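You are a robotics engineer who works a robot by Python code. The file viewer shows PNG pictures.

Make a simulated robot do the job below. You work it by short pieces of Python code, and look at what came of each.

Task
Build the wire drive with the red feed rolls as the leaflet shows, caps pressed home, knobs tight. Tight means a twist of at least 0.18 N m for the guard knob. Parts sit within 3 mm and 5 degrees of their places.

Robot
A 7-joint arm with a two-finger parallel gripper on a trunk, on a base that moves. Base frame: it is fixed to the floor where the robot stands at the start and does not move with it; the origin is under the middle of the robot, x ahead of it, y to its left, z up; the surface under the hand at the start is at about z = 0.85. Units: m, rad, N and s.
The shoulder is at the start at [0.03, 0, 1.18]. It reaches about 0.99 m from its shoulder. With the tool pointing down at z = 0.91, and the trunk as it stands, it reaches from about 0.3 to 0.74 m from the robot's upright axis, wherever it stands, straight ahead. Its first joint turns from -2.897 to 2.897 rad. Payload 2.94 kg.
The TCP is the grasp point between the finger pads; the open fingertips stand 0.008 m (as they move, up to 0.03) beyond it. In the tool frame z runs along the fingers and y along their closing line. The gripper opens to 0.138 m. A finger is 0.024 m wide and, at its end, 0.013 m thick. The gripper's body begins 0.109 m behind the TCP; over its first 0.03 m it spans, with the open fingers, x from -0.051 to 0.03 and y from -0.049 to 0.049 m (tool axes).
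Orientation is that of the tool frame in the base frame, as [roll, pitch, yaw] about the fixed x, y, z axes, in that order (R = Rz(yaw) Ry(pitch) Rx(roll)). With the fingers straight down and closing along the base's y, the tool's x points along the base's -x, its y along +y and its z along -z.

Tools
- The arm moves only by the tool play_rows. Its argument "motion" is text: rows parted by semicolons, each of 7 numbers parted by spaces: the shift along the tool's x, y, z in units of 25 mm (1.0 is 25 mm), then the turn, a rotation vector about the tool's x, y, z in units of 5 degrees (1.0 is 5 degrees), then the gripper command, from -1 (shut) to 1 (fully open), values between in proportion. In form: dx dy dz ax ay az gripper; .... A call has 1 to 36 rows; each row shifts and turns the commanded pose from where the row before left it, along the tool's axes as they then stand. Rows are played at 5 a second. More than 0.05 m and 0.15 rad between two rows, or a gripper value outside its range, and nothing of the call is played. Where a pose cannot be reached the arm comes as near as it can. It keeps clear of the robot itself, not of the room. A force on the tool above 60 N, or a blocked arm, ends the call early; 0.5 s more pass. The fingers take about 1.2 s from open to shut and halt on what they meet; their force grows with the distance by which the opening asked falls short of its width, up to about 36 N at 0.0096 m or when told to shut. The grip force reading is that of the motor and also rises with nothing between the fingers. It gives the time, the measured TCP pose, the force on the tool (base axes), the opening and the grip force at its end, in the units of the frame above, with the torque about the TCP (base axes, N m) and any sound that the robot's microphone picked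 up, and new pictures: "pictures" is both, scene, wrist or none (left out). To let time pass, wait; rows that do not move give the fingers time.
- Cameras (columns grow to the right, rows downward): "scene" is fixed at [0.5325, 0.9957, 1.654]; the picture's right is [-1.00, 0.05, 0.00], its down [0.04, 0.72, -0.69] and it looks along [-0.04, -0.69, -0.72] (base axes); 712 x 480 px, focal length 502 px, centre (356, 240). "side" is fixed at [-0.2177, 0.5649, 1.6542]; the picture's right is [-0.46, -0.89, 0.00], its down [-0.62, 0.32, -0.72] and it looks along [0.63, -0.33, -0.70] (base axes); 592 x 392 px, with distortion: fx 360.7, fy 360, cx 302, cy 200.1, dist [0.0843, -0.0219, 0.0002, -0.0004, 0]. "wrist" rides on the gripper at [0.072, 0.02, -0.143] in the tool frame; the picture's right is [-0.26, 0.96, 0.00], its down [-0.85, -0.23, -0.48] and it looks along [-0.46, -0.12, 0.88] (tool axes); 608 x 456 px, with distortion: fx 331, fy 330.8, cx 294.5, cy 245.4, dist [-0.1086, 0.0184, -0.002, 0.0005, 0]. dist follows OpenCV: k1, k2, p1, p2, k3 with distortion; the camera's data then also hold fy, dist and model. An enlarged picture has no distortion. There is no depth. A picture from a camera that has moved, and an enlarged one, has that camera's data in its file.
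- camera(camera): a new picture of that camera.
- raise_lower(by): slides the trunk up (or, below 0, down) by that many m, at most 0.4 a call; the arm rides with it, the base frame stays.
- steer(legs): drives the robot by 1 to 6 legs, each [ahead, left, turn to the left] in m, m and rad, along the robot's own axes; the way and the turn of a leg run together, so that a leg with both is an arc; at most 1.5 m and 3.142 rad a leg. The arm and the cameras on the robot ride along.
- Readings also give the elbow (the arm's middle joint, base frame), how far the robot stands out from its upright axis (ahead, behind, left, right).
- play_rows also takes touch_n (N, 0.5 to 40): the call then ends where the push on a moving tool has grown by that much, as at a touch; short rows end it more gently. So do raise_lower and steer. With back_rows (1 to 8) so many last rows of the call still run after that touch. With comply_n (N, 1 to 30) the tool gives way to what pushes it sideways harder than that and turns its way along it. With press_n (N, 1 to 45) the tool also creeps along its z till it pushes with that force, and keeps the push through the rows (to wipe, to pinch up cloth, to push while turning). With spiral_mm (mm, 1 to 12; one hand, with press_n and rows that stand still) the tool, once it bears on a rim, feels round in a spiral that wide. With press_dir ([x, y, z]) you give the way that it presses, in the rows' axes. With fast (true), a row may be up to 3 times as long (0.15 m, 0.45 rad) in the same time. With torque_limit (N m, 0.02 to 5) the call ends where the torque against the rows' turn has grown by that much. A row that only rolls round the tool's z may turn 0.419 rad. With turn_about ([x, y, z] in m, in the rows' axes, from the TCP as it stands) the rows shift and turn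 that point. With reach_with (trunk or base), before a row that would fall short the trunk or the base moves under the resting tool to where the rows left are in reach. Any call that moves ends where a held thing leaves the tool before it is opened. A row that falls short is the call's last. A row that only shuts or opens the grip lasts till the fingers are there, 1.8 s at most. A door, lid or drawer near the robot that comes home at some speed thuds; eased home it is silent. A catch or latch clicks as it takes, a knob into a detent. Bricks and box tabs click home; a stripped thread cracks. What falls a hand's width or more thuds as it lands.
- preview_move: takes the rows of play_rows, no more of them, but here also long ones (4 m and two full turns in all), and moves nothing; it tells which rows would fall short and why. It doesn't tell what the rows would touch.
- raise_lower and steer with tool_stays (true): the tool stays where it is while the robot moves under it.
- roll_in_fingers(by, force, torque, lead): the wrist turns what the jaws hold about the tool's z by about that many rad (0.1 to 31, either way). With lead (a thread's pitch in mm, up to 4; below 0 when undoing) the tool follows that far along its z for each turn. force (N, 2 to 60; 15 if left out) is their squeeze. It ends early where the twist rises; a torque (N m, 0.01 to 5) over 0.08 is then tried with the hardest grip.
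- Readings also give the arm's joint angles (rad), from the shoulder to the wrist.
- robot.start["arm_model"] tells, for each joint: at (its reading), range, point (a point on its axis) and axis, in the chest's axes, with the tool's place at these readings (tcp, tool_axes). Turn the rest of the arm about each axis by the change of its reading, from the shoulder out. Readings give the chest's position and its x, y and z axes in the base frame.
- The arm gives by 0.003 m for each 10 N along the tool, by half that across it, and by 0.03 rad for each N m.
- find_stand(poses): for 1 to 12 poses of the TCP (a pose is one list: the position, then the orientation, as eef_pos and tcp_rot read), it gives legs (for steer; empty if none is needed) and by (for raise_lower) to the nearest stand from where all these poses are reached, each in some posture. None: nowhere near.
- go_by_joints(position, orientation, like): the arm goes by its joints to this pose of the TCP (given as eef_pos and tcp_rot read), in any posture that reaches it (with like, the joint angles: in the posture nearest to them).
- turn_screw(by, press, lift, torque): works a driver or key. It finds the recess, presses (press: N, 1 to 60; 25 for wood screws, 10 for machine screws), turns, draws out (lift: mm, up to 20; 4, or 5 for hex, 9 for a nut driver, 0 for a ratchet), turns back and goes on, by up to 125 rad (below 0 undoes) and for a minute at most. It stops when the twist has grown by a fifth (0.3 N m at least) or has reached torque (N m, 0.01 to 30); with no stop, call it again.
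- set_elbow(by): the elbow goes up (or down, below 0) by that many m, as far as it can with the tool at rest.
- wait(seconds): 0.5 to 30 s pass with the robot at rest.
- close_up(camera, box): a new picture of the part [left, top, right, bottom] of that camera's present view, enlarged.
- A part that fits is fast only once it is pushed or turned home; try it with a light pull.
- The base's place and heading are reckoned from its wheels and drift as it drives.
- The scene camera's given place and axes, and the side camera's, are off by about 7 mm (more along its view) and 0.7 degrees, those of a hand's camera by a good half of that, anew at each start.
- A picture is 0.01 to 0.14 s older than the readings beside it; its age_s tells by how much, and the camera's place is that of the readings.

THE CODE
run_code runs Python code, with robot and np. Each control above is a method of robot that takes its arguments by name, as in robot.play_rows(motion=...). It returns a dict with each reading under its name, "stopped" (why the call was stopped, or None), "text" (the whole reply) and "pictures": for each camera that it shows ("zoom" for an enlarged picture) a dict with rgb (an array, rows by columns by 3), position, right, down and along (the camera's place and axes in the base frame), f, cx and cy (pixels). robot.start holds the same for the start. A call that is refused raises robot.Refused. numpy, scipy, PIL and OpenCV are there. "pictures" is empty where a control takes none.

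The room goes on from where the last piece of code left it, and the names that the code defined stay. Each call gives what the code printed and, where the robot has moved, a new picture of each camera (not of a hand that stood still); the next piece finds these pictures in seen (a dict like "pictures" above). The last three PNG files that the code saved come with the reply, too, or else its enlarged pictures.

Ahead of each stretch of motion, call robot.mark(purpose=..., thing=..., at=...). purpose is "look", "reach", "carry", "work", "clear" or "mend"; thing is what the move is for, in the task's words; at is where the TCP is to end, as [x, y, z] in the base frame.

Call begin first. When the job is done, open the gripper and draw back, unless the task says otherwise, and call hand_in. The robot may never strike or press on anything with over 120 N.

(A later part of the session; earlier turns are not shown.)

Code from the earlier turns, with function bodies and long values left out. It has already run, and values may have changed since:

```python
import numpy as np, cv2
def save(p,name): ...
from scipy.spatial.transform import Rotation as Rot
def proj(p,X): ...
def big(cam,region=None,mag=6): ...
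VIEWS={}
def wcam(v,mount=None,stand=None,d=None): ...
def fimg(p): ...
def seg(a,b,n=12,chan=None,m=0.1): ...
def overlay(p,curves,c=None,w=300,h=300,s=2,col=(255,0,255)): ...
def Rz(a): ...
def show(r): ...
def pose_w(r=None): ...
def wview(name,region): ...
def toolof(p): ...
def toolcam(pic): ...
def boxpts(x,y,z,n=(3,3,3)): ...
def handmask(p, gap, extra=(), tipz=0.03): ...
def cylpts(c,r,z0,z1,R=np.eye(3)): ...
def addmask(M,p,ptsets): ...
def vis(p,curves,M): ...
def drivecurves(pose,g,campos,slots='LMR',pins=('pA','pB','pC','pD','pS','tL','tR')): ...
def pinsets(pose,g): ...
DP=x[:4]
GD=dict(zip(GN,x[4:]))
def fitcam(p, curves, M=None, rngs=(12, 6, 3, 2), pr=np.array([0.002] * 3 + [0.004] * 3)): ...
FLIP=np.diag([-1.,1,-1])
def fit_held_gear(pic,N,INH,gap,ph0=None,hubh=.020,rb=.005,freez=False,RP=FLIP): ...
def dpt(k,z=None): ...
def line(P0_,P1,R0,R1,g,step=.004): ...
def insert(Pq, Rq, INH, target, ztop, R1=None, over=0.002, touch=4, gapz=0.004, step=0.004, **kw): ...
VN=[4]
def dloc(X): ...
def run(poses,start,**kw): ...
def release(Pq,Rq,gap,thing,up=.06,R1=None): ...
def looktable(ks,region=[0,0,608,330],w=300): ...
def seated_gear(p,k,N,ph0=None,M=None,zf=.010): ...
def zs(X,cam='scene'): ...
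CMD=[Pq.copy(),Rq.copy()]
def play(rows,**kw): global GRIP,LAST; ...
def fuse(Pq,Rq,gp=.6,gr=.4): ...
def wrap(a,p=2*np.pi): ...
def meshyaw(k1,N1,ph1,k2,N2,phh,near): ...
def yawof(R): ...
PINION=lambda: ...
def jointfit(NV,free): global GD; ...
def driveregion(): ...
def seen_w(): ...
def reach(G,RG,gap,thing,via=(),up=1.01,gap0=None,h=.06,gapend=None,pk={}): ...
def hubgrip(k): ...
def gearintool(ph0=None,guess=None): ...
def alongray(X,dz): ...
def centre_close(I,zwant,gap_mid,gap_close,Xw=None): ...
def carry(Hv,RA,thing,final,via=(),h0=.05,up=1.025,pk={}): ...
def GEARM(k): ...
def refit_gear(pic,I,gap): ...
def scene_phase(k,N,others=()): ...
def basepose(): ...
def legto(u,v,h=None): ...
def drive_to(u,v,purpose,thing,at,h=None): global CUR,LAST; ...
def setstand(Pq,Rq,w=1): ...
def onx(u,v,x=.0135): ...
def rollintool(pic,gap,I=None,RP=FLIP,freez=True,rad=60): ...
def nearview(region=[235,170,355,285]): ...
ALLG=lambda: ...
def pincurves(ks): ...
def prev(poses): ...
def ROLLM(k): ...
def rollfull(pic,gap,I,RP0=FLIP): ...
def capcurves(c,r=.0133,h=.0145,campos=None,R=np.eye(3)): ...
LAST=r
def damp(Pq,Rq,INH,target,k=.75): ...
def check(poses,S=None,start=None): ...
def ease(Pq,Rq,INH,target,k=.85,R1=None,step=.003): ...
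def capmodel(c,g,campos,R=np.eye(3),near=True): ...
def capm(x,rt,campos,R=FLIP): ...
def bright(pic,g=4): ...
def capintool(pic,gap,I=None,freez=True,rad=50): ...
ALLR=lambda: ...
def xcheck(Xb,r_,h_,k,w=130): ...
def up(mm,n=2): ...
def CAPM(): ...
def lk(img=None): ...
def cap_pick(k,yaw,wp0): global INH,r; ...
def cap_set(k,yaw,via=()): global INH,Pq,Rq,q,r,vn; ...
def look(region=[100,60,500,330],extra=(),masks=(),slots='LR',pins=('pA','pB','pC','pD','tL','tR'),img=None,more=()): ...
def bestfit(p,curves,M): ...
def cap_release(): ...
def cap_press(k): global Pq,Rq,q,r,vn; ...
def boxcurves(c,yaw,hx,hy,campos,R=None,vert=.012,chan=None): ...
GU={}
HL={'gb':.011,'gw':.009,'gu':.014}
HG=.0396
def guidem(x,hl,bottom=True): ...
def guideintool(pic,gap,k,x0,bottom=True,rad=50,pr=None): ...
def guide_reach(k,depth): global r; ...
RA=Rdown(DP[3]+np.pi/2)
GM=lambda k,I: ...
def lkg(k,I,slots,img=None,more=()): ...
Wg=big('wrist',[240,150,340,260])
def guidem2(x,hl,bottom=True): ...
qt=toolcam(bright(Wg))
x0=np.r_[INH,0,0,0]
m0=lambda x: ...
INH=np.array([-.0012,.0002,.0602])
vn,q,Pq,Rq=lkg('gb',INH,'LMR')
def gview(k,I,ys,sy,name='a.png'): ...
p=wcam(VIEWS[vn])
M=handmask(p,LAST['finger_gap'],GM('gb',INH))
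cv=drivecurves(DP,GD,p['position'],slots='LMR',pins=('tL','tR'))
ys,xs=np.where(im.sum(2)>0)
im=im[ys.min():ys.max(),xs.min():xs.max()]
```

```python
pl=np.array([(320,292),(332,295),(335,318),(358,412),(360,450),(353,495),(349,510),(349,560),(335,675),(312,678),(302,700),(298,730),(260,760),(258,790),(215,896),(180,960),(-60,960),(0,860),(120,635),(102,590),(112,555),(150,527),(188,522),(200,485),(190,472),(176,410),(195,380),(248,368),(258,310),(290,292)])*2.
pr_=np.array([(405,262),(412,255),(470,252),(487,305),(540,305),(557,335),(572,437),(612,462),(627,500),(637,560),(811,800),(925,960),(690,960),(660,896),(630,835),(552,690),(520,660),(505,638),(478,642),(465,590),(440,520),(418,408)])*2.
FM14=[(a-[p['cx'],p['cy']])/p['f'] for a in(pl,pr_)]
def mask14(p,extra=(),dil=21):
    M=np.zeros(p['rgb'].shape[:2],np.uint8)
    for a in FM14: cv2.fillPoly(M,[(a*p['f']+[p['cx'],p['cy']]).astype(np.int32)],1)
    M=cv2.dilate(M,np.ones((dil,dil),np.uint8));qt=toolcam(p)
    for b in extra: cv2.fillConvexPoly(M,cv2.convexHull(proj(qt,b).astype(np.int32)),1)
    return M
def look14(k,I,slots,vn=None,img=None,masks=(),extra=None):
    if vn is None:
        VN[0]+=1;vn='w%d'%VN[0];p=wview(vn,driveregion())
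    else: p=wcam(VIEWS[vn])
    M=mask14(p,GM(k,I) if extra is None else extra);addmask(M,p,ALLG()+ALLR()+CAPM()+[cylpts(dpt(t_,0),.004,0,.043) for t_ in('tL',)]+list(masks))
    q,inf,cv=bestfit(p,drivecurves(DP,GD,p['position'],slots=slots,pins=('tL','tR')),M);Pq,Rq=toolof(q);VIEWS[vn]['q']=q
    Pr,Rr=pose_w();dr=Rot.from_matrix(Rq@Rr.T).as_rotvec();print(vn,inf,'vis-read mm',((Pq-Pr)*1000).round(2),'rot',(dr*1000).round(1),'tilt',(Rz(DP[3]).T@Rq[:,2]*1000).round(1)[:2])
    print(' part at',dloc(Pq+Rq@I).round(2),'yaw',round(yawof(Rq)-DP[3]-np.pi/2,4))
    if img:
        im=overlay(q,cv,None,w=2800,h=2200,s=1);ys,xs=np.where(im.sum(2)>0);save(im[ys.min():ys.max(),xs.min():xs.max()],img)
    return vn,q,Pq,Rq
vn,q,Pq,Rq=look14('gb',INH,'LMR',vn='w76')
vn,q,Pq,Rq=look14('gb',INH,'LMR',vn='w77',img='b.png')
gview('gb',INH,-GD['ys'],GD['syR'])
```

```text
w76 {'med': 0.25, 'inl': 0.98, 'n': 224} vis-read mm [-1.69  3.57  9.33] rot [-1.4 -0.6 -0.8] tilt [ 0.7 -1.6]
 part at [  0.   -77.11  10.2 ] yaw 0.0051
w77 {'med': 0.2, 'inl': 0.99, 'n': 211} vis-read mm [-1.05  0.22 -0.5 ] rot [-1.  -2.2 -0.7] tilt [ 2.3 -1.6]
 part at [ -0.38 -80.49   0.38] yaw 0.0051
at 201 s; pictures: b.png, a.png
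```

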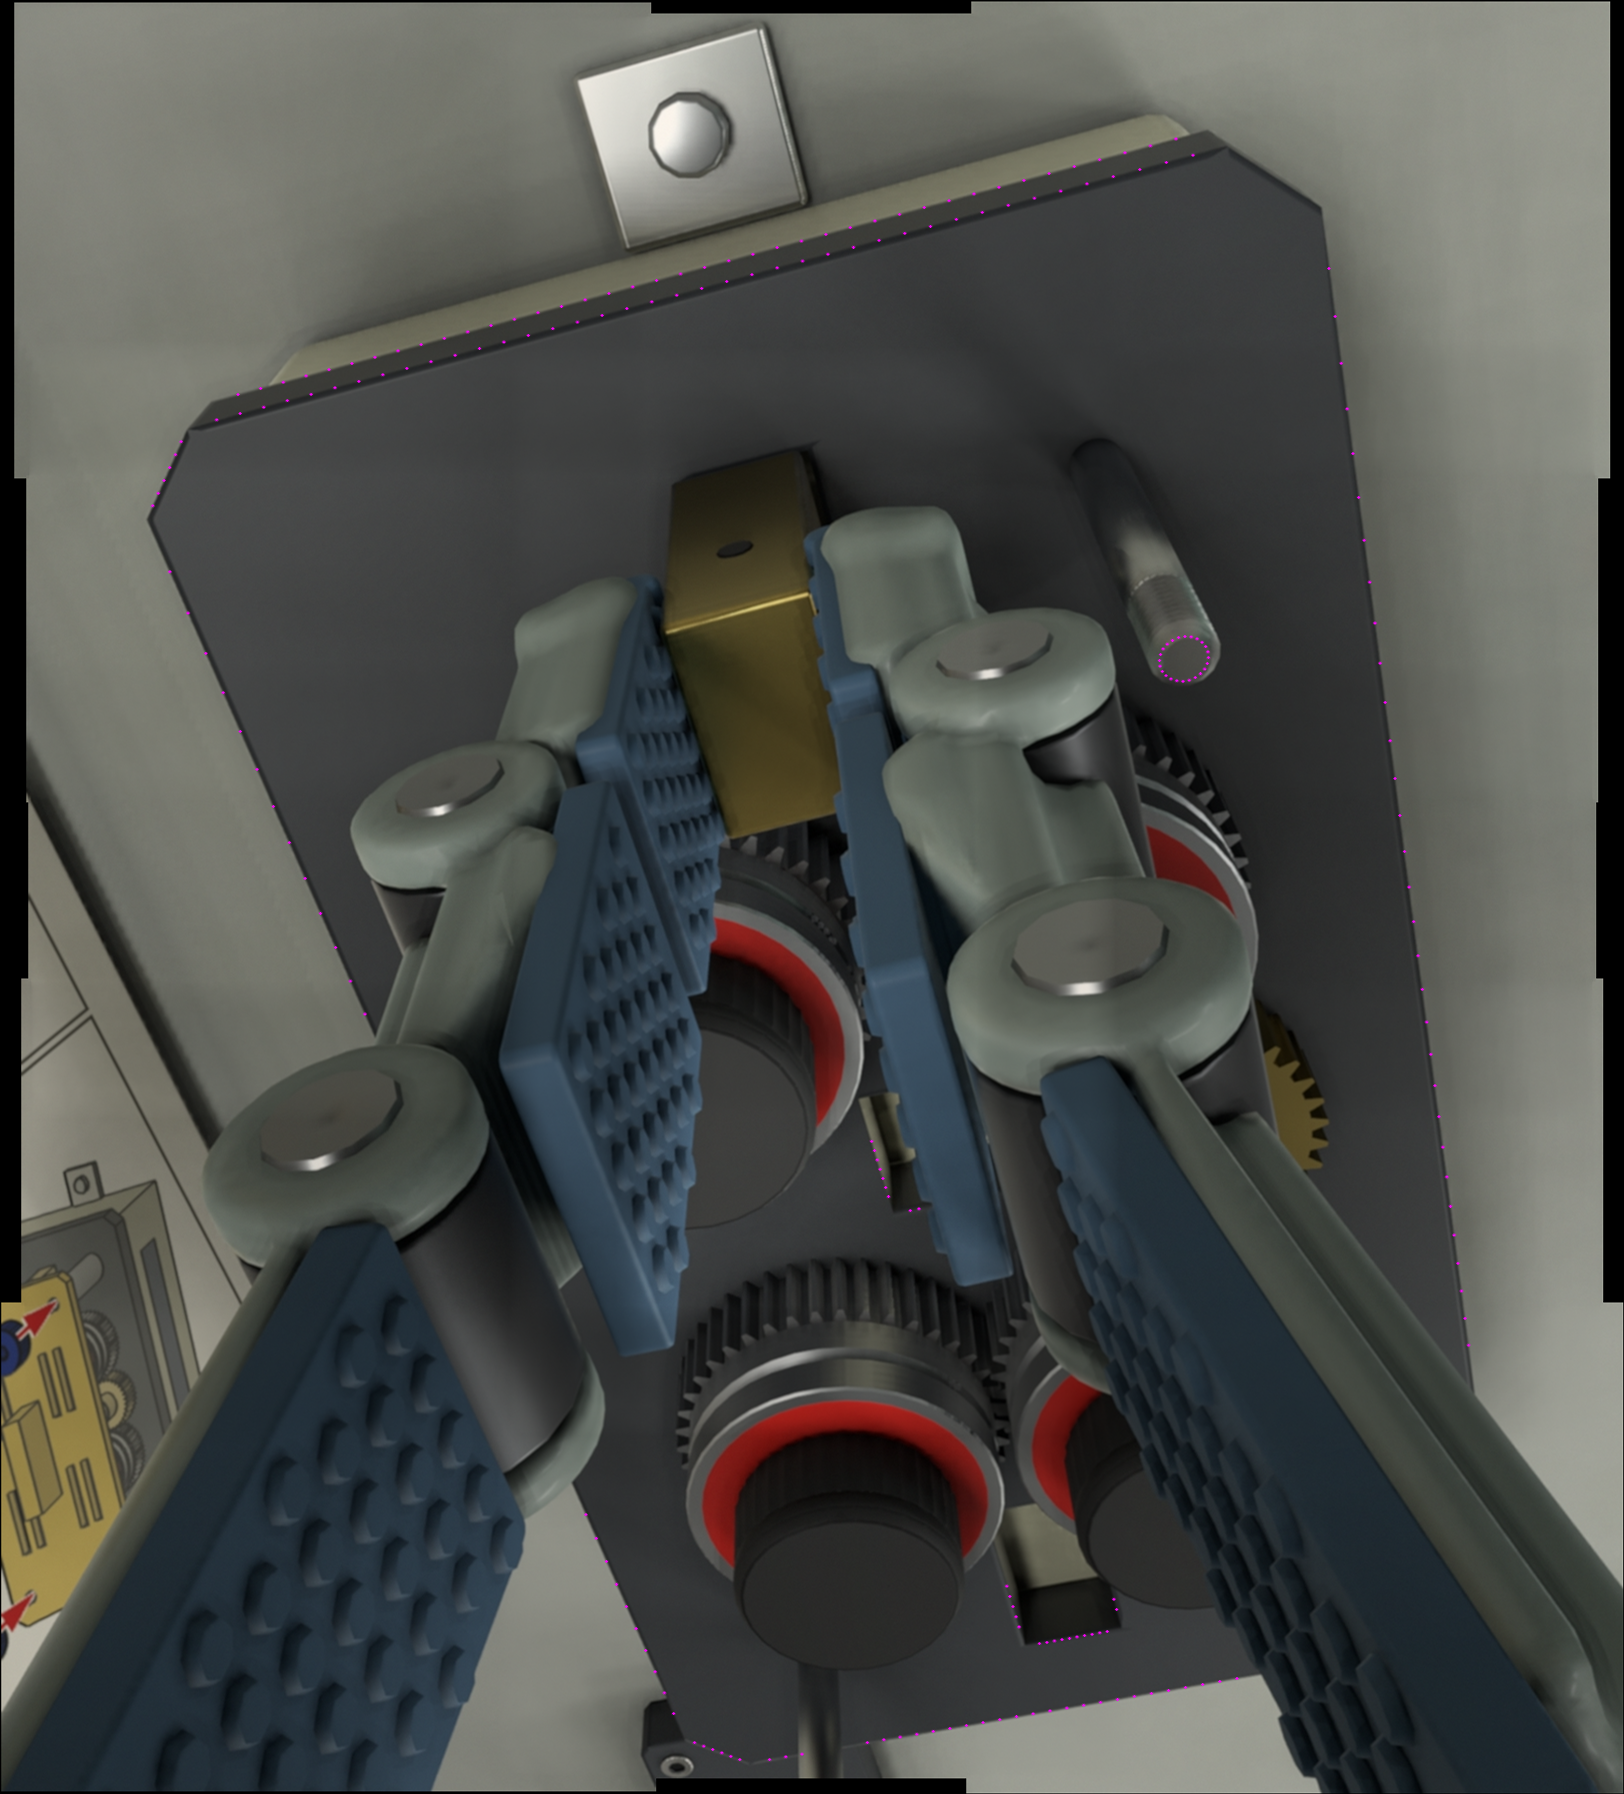

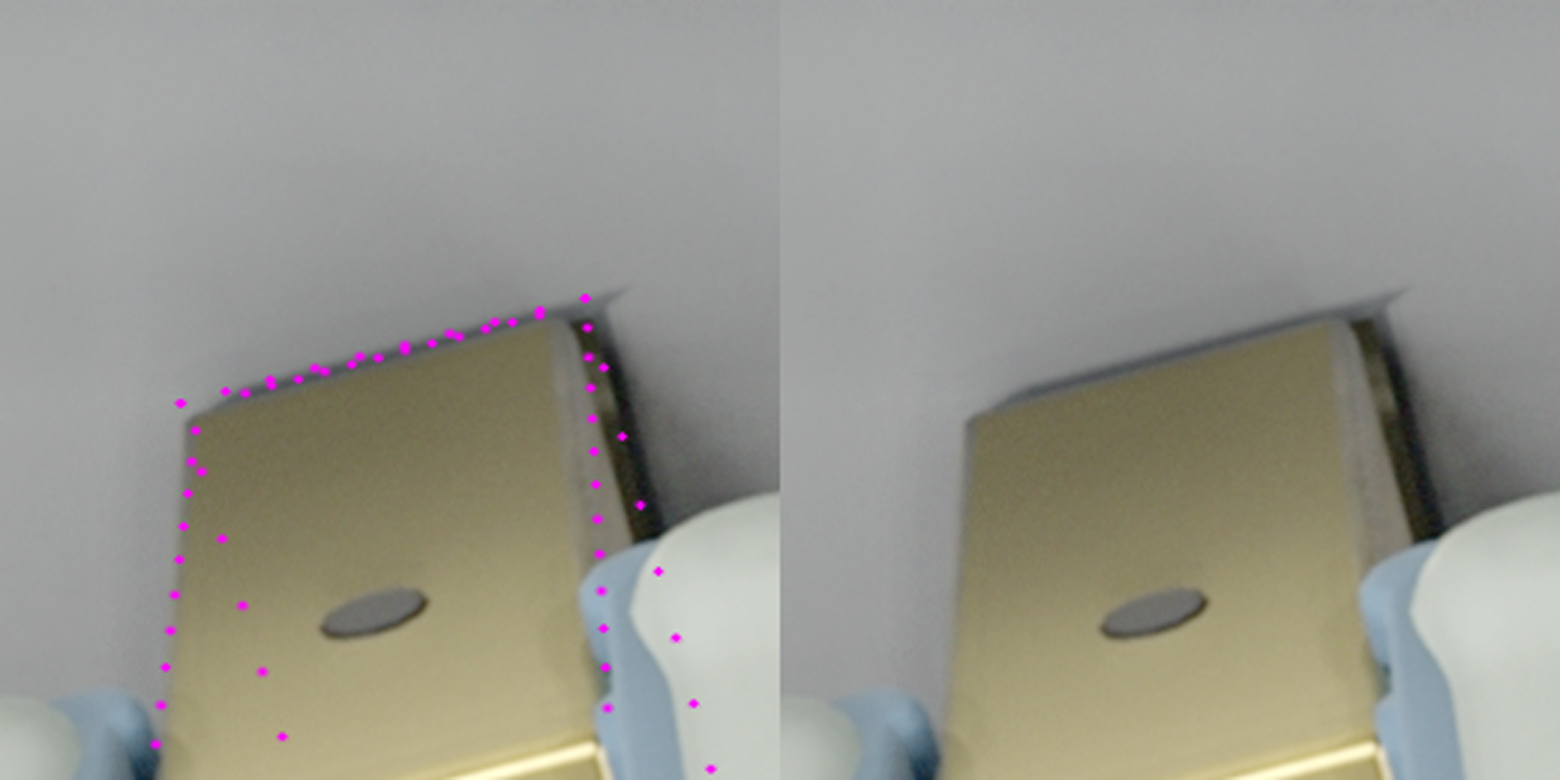

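```python
INH=np.array([-.0012,-.0003,.0602]);TG=dpt((-.00022,-GD['ys'],-.010))
print(dloc(Pq+Rq@INH))
r=insert(Pq,Rq,INH,TG,DP[2],gapz=.0003,over=.0025,touch=5)
vn,q,Pq,Rq=look14('gb',INH,'LMR');gview('gb',INH,-GD['ys'],GD['syR'])
```

```text
[  0.116224   -80.48519286   0.37671008]
t 202.9 pos [0.4135 0.2113 0.9541] rot [-3.141  0.007 -1.247] F [-1.1, 1.2, 0.5] Tq [-0.01, 0.0, -0.02] gap 0.014 gf 33.6 stop stopped in row 5: the force on the tool changed by as much as was asked; the commanded pose now lies on the row's line, as far along as the tool got
went down 11.6 of 10.4 mm to seat
w78 {'med': 0.19, 'inl': 0.98, 'n': 208} vis-read mm [-0.54  0.24  0.43] rot [-4.2 -0.6 -1.3] tilt [-0.2  2.9]
 part at [  0.22 -79.45 -10.29] yaw 0.0035
at 203 s; pictures: scene, wrist, side, a.png
```

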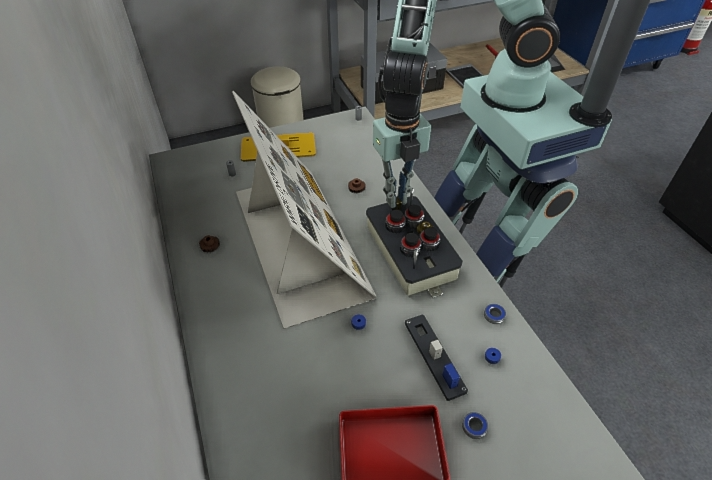

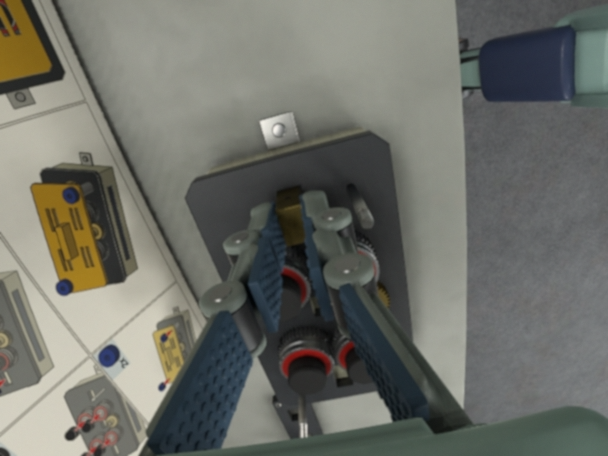

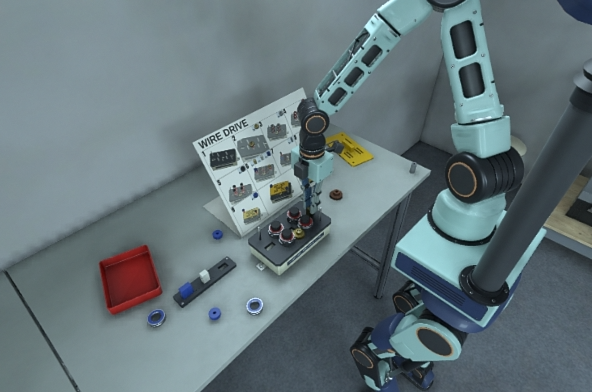

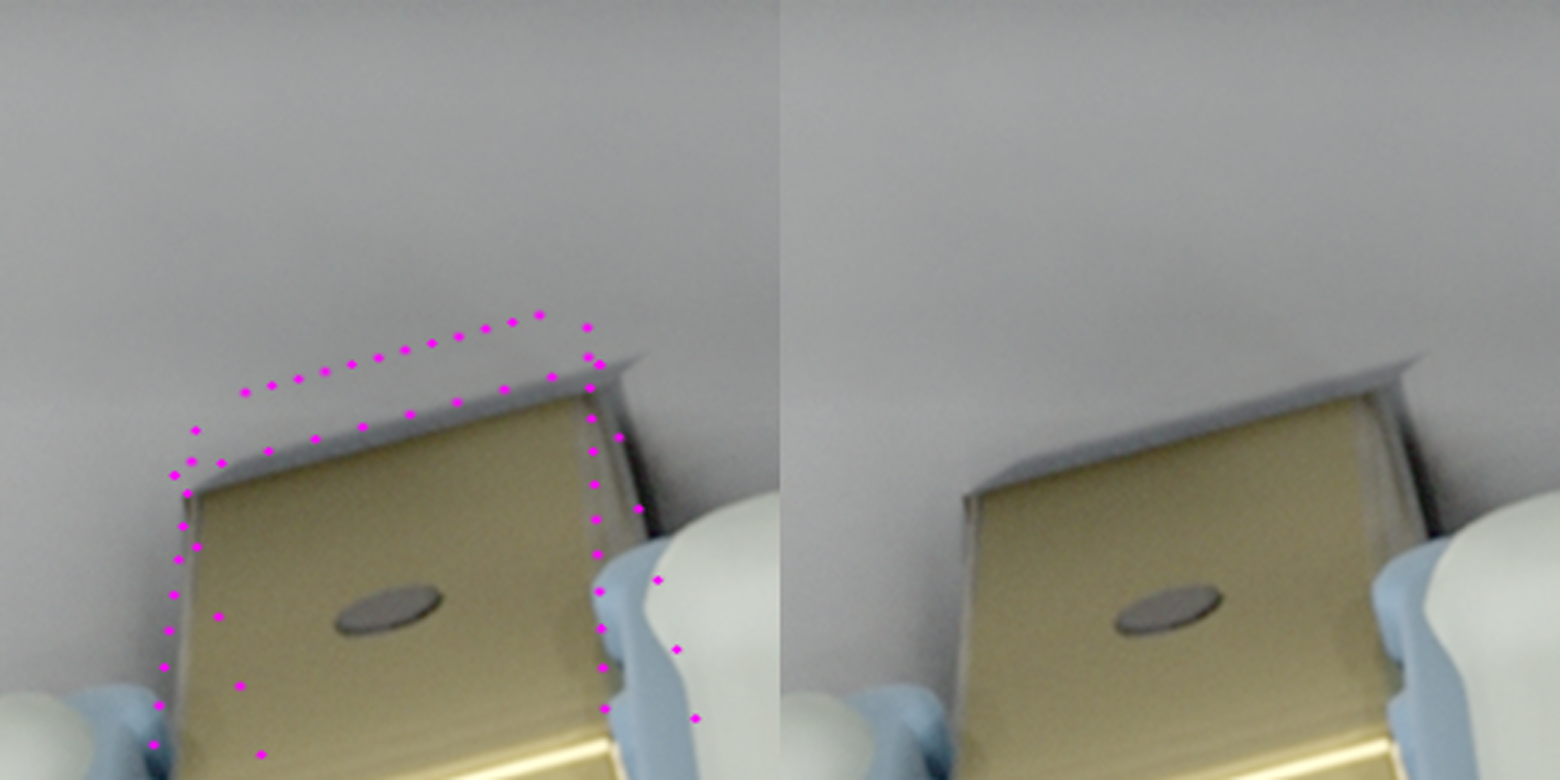

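```python
fuse(Pq,Rq)
r=release(CMD[0],CMD[1],.019,'brass wire guide');show(r)
guide_reach('gw',.0075)
Wg=big('wrist',[230,140,360,280]);fimg(Wg)
Pm,Rm=pose_w();exp_=Rm.T@(np.r_[GU['gw'][:2],GU['gw'][2]-HG]-Pm);print(exp_*1000,Pm,CMD[0])
x,inf,im=guideintool(Wg,LAST['finger_gap'],'gw',np.r_[exp_,0,0,0],bottom=False,rad=50,pr=np.array([.003,.003,1e-6,.001,.001,.03]))
save(cv2.resize(im,None,fx=1.5,fy=1.5),'a.png')
```

```text
actual-cmd [-0.32  1.25  0.44] [2.6 1.1 3.5]
t 203.4 pos [0.4149 0.2095 0.9544] rot [-3.141  0.007 -1.247] F [0.5, -0.2, 0.5] Tq [0.01, 0.01, 0.02] gap 0.019 gf 0.1 stop None
rows 15 clear: hand-leaflet 0.086 at [0.506 0.273 1.007] forearm-leaflet 0.216 wall 0.371 reach 0.378..0.622 elbow out 0.122
every row is in reach
t 206.8 pos [0.3754 0.5409 0.9103] rot [-3.139e+00 -3.000e-03 -1.245e+00] F [0.4, -0.2, -0.4] Tq [-0.01, 0.01, 0.0] gap 0.0322 gf 0.0 stop None
 rows 15 err mm [-1.78 -1.61 -1.13] rot err [-2.  -3.4  4. ] elbow [0.399 0.093 1.324] J [-0.443, 1.089, 0.724, 1.229, -0.731, 1.082, -0.353]
[-1.10993361 -2.05936664 60.97280582] [0.37249747 0.53984615 0.9103    ] [0.37428103 0.54145716 0.91142968]
guide in tool [ -0.63  -0.92  60.97 -11.3   -0.08  10.73] 0.66 0.41
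at 207 s; pictures: scene, wrist, side, a.png
```

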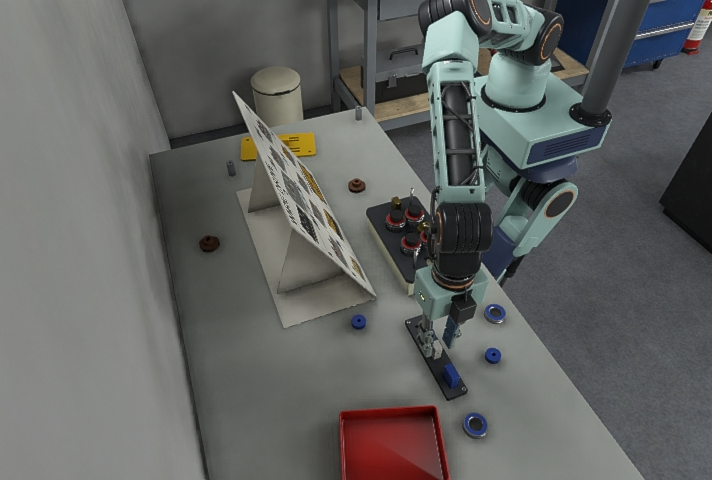

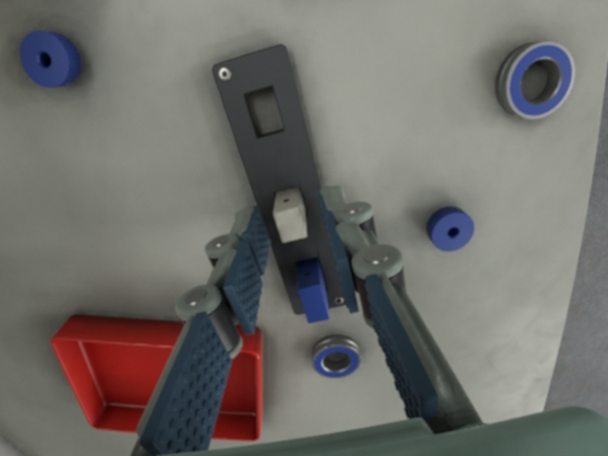

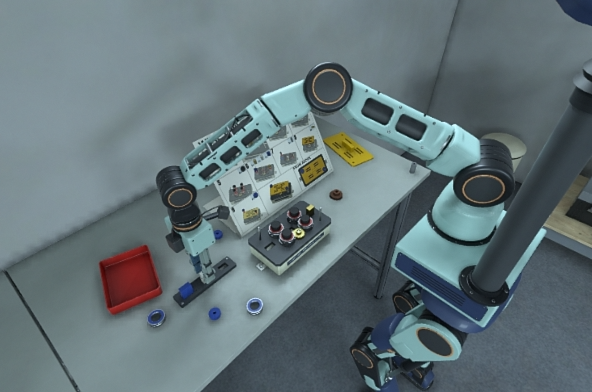

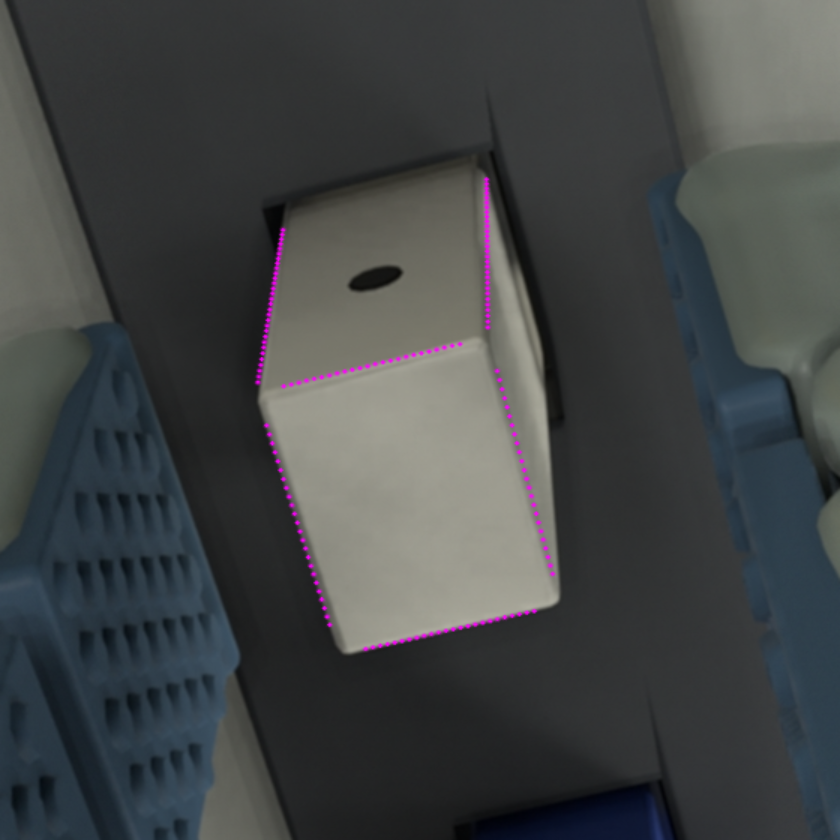

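```python
r=centre_close(np.array([-.0008,-.0011,.0612]),.0620,.020,.004)
Wg=big('wrist',[230,140,360,280]);fimg(Wg)
x,inf,im=guideintool(Wg,LAST['finger_gap'],'gw',np.r_[0,.00023,.062,0,0,0],bottom=False,rad=0,pr=np.array([.003,.003,1e-6,.001,.001,.03]))
save(cv2.resize(im,None,fx=1.5,fy=1.5),'a.png')
INH=np.array([0,.0001,.062]);TG=dpt((0,0,-.010))
Hv=dpt((0,0,.010))-RA@INH
poses=carry(Hv,RA,'white wire guide',TG-RA@INH,h0=1.045,up=1.045);prev(poses)
for P,R,g in poses: print(dloc(P+R@INH).round(0),end=' ')
```

```text
t 207.9 pos [0.3786 0.5447 0.9114] rot [-3.139e+00 -1.000e-03 -1.245e+00] F [0.9, -0.4, -0.3] Tq [-0.01, 0.01, 0.02] gap 0.0139 gf 31.5 stop None
guide in tool [ 0.72  0.53 62.   -0.12 -0.17 -3.39] 0.92 0.13
rows 14 clear: hand-leaflet 0.105 at [0.461 0.144 0.977] forearm-leaflet 0.217 wall 0.369 reach 0.416..0.629 elbow out 0.133
every row is in reach
[ 71. 245. -48.] [ 71. 245. -28.] [ 71. 245.   4.] [ 71. 244.  42.] [ 65. 224.  73.] [ 54. 188.  78.] [ 44. 151.  78.] [ 33. 114.  78.] [22. 77. 78.] [12. 40. 78.] [ 2.  6. 67.] [ 0.  0. 36.] [ 0.  0. 16.] [ 0.  0. 10.]
at 208 s; pictures: scene, wrist, side, a.png
```

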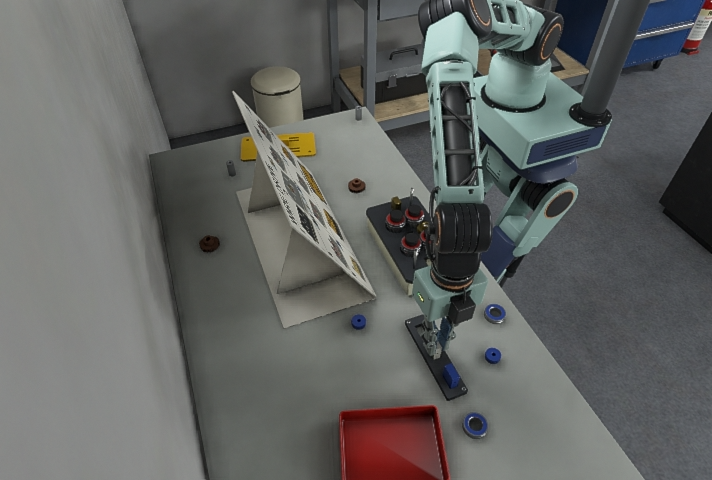

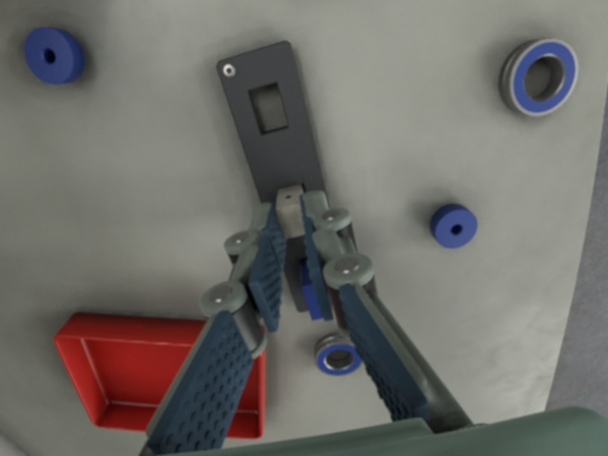

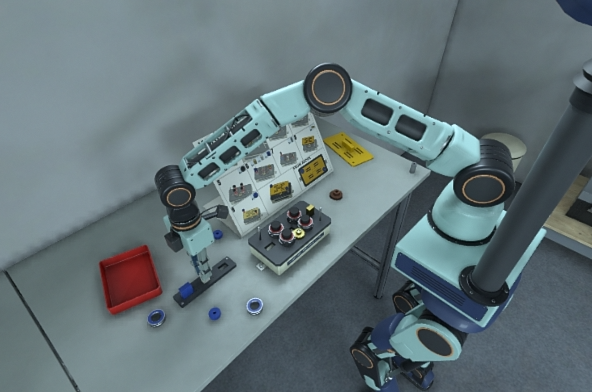

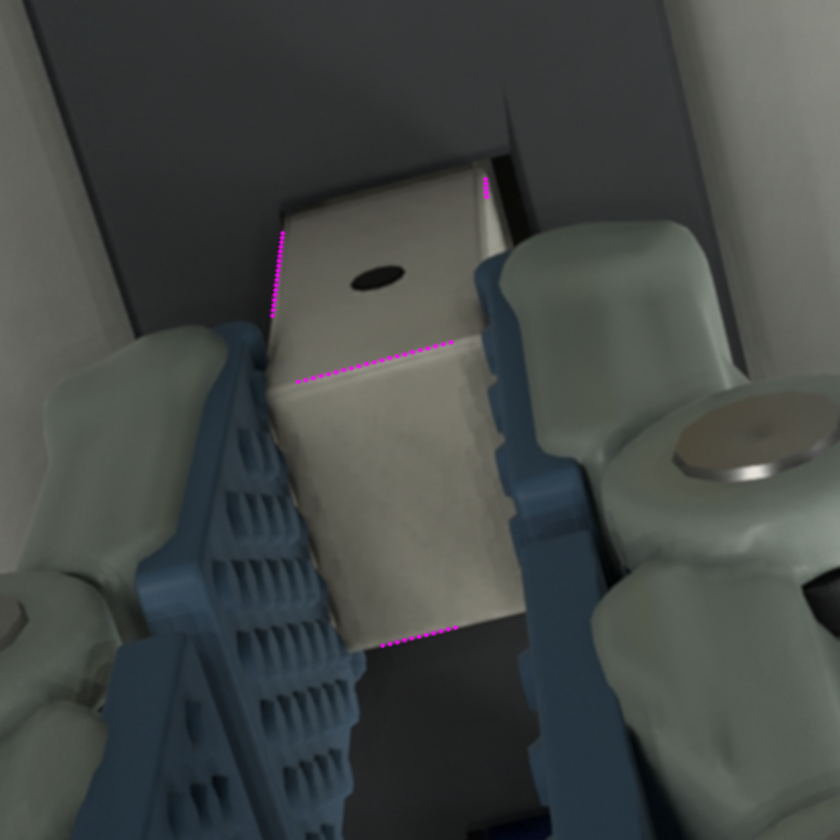

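```python
INH=np.array([.0004,.0002,.062]);Hv=dpt((0,0,.011))-RA@INH
poses=carry(Hv,RA,'white wire guide',TG-RA@INH,h0=1.045,up=1.045)
r=run(poses,CMD);assert not r['stopped']
SEAT={'gb':boxpts((-.0075,.0075),(-GD['ys']-.012,-GD['ys']+.012),(0,.031),(2,2,2))}
SM=lambda:[np.array([dpt(tuple(a)) for a in b]) for b in SEAT.values()]
vn,q,Pq,Rq=look14('gw',INH,'LM',masks=SM(),img='b.png')
Wg=big('wrist',[240,150,340,260]);fimg(Wg)
x,inf,im=guideintool(Wg,.014,'gw',np.r_[INH,0,0,0],bottom=True,rad=0,pr=np.array([.003,.003,1e-6,.01,.01,.03]))
qt=toolcam(Wg);save(cv2.resize(overlay(qt,guidem(np.r_[INH,0,0,0],HL['gw'],True),INH-[0,0,.018],w=480,h=560,s=1),None,fx=2,fy=2),'a.png')
```

```text
rows 14 clear: hand-leaflet 0.106 at [0.461 0.144 0.978] forearm-leaflet 0.217 wall 0.369 reach 0.416..0.629 elbow out 0.133
t 211.2 pos [0.3883 0.2883 0.9784] rot [-3.139e+00 -1.000e-03 -1.245e+00] F [-0.2, 0.2, -0.5] Tq [0.01, -0.01, -0.01] gap 0.0139 gf 32.2 stop None
 rows 14 err mm [ 0.57 -0.44  0.77] rot err [-0.1 -2.8  6.8] elbow [ 0.312 -0.08   1.481] J [0.183, 0.536, 0.876, 2.091, -0.597, 0.778, -0.517]
w79 {'med': 0.38, 'inl': 0.97, 'n': 185} vis-read mm [-1.08  0.2   0.43] rot [-2.4  1.3  1.1] tilt [ 0.6 -2.8]
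 part at [-0.53 -0.24 12.2 ] yaw 0.008
guide in tool [  0.11   0.31  62.     4.99 -14.13  -5.68] 0.94 0.2
at 211 s; pictures: scene, wrist, side, a.png
```

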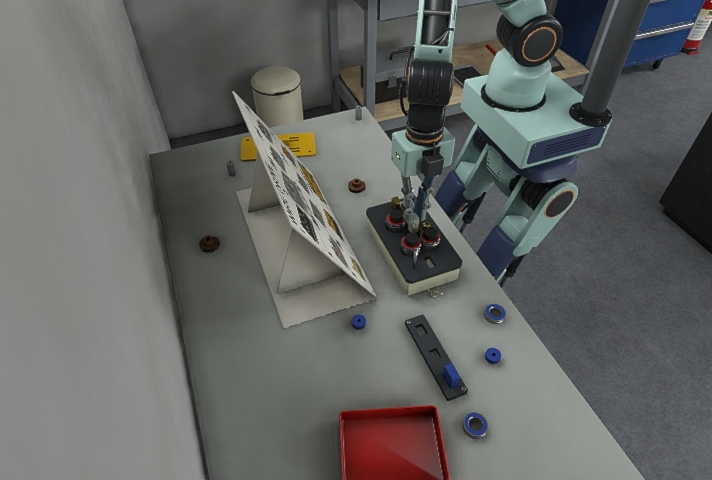

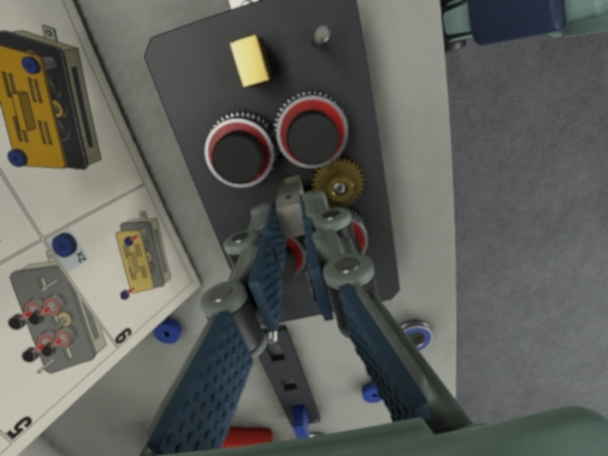

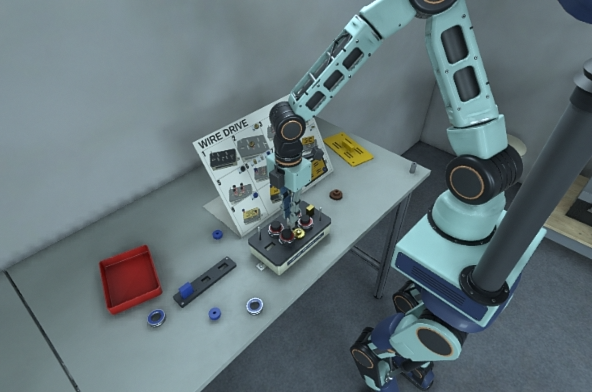

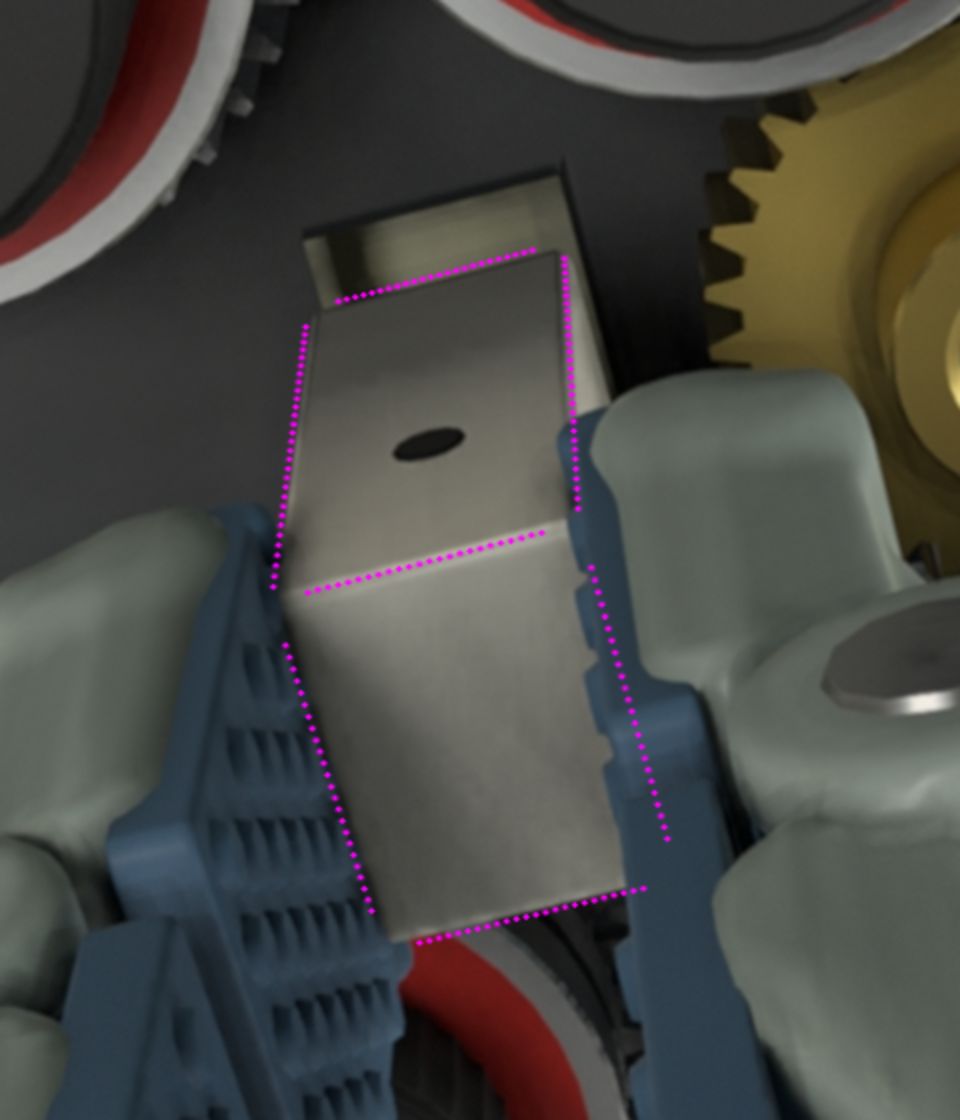

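```python
INH=np.array([.00035,.00025,.062]);TG=dpt((-.0002,0,-.010))
r=ease(Pq,Rq,INH,dpt((-.0002,0,.0024)),k=.85)
vn,q,Pq,Rq=look14('gw',INH,'LM',masks=SM());gview('gw',INH,0,GD['syM'])
```

```text
t 212.4 pos [0.388  0.2871 0.9688] rot [-3.139e+00 -1.000e-03 -1.245e+00] F [0.2, -1.4, 0.2] Tq [0.01, -0.07, 0.01] gap 0.0139 gf 31.8 stop None
w80 {'med': 0.36, 'inl': 0.97, 'n': 177} vis-read mm [-0.12  0.79 -0.14] rot [-1.9  0.6  0. ] tilt [ 1.4 -2.6]
 part at [-0.09 -0.98  2.04] yaw 0.0068
at 212 s; pictures: scene, wrist, side, a.png
```

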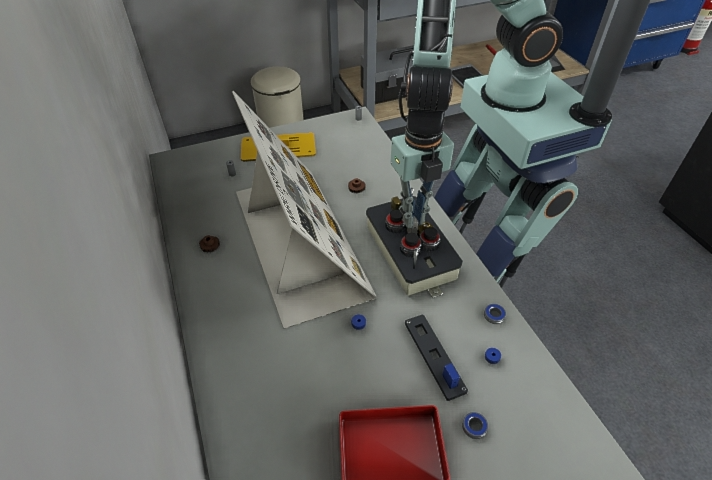

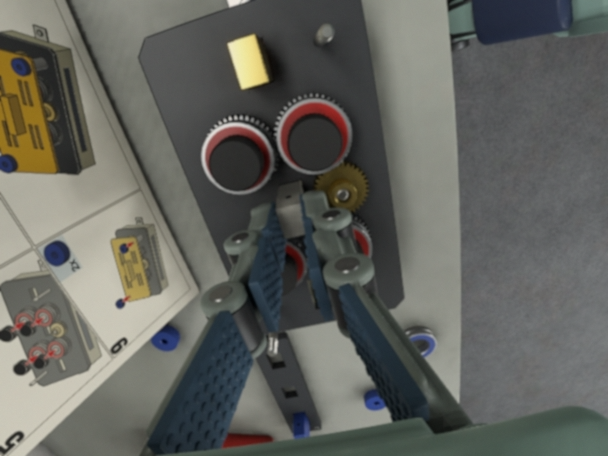

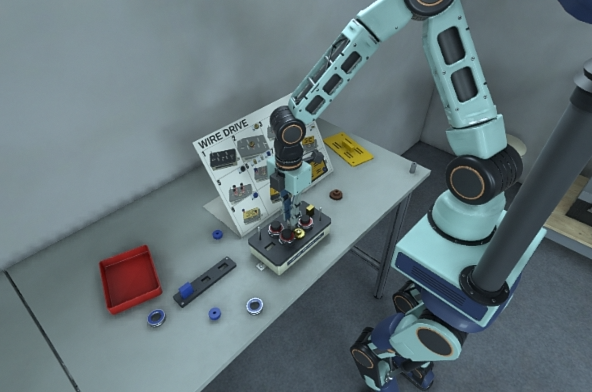

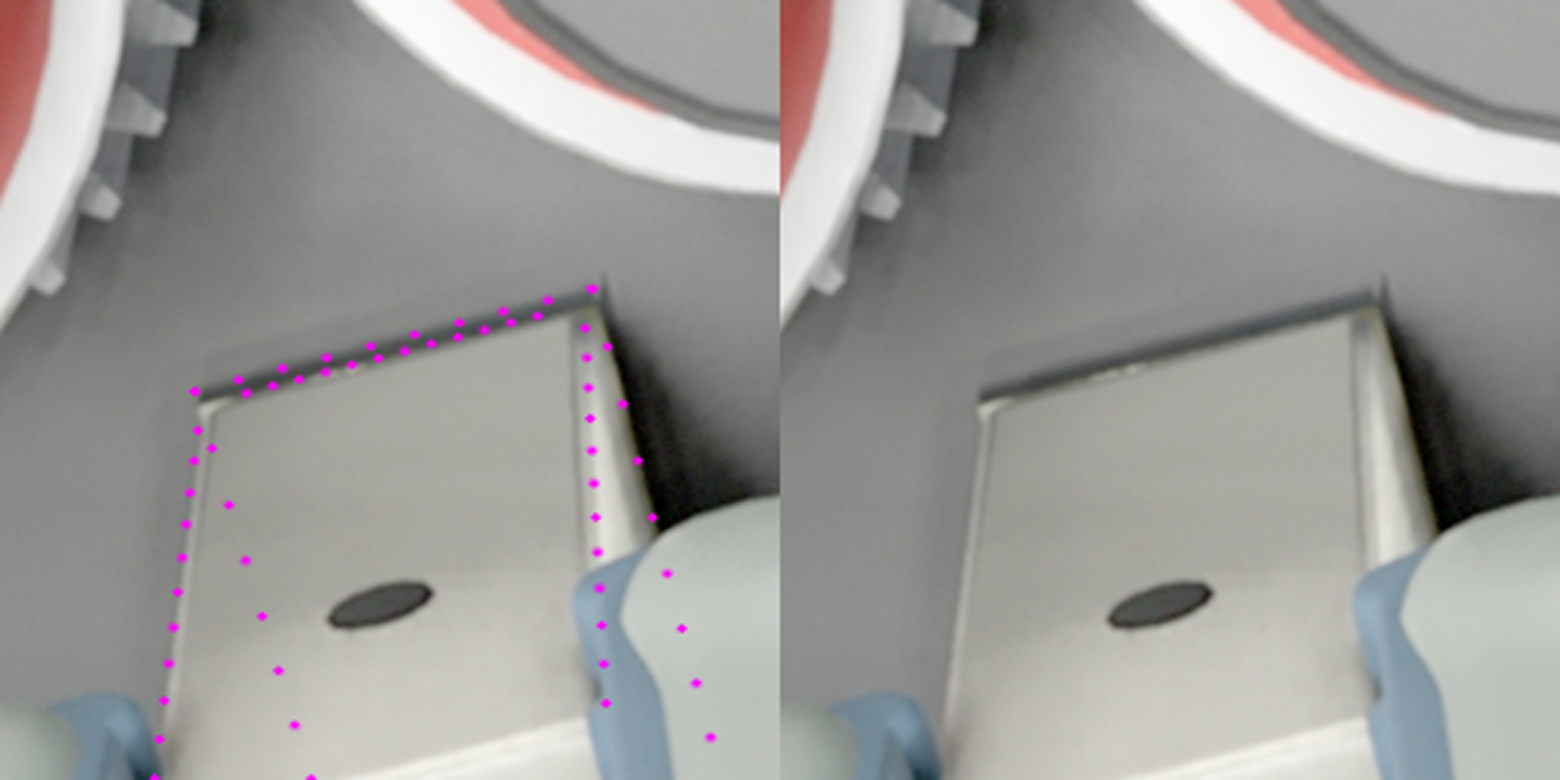

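```python
TG=dpt((-.0001,-.0001,-.010))
r=insert(Pq,Rq,INH,TG,DP[2],gapz=.0015,over=.002,touch=5)
vn,q,Pq,Rq=look14('gw',INH,'LM',masks=SM());gview('gw',INH,0,GD['syM'])
```

```text
t 214.1 pos [0.3871 0.2894 0.957 ] rot [-3.139e+00 -3.000e-03 -1.245e+00] F [0.9, -0.6, -0.1] Tq [0.01, 0.0, 0.0] gap 0.0139 gf 31.5 stop stopped in row 5: the force on the tool changed by as much as was asked; the commanded pose now lies on the row's line, as far along as the tool got
went down 11.8 of 12.0 mm to seat
w81 {'med': 0.32, 'inl': 0.97, 'n': 178} vis-read mm [ 0.29 -0.19 -0.83] rot [-0.3  1.1  0. ] tilt [ 1.5 -2.9]
 part at [ -0.15   0.41 -10.45] yaw 0.0069
at 214 s; pictures: scene, wrist, side, a.png
```

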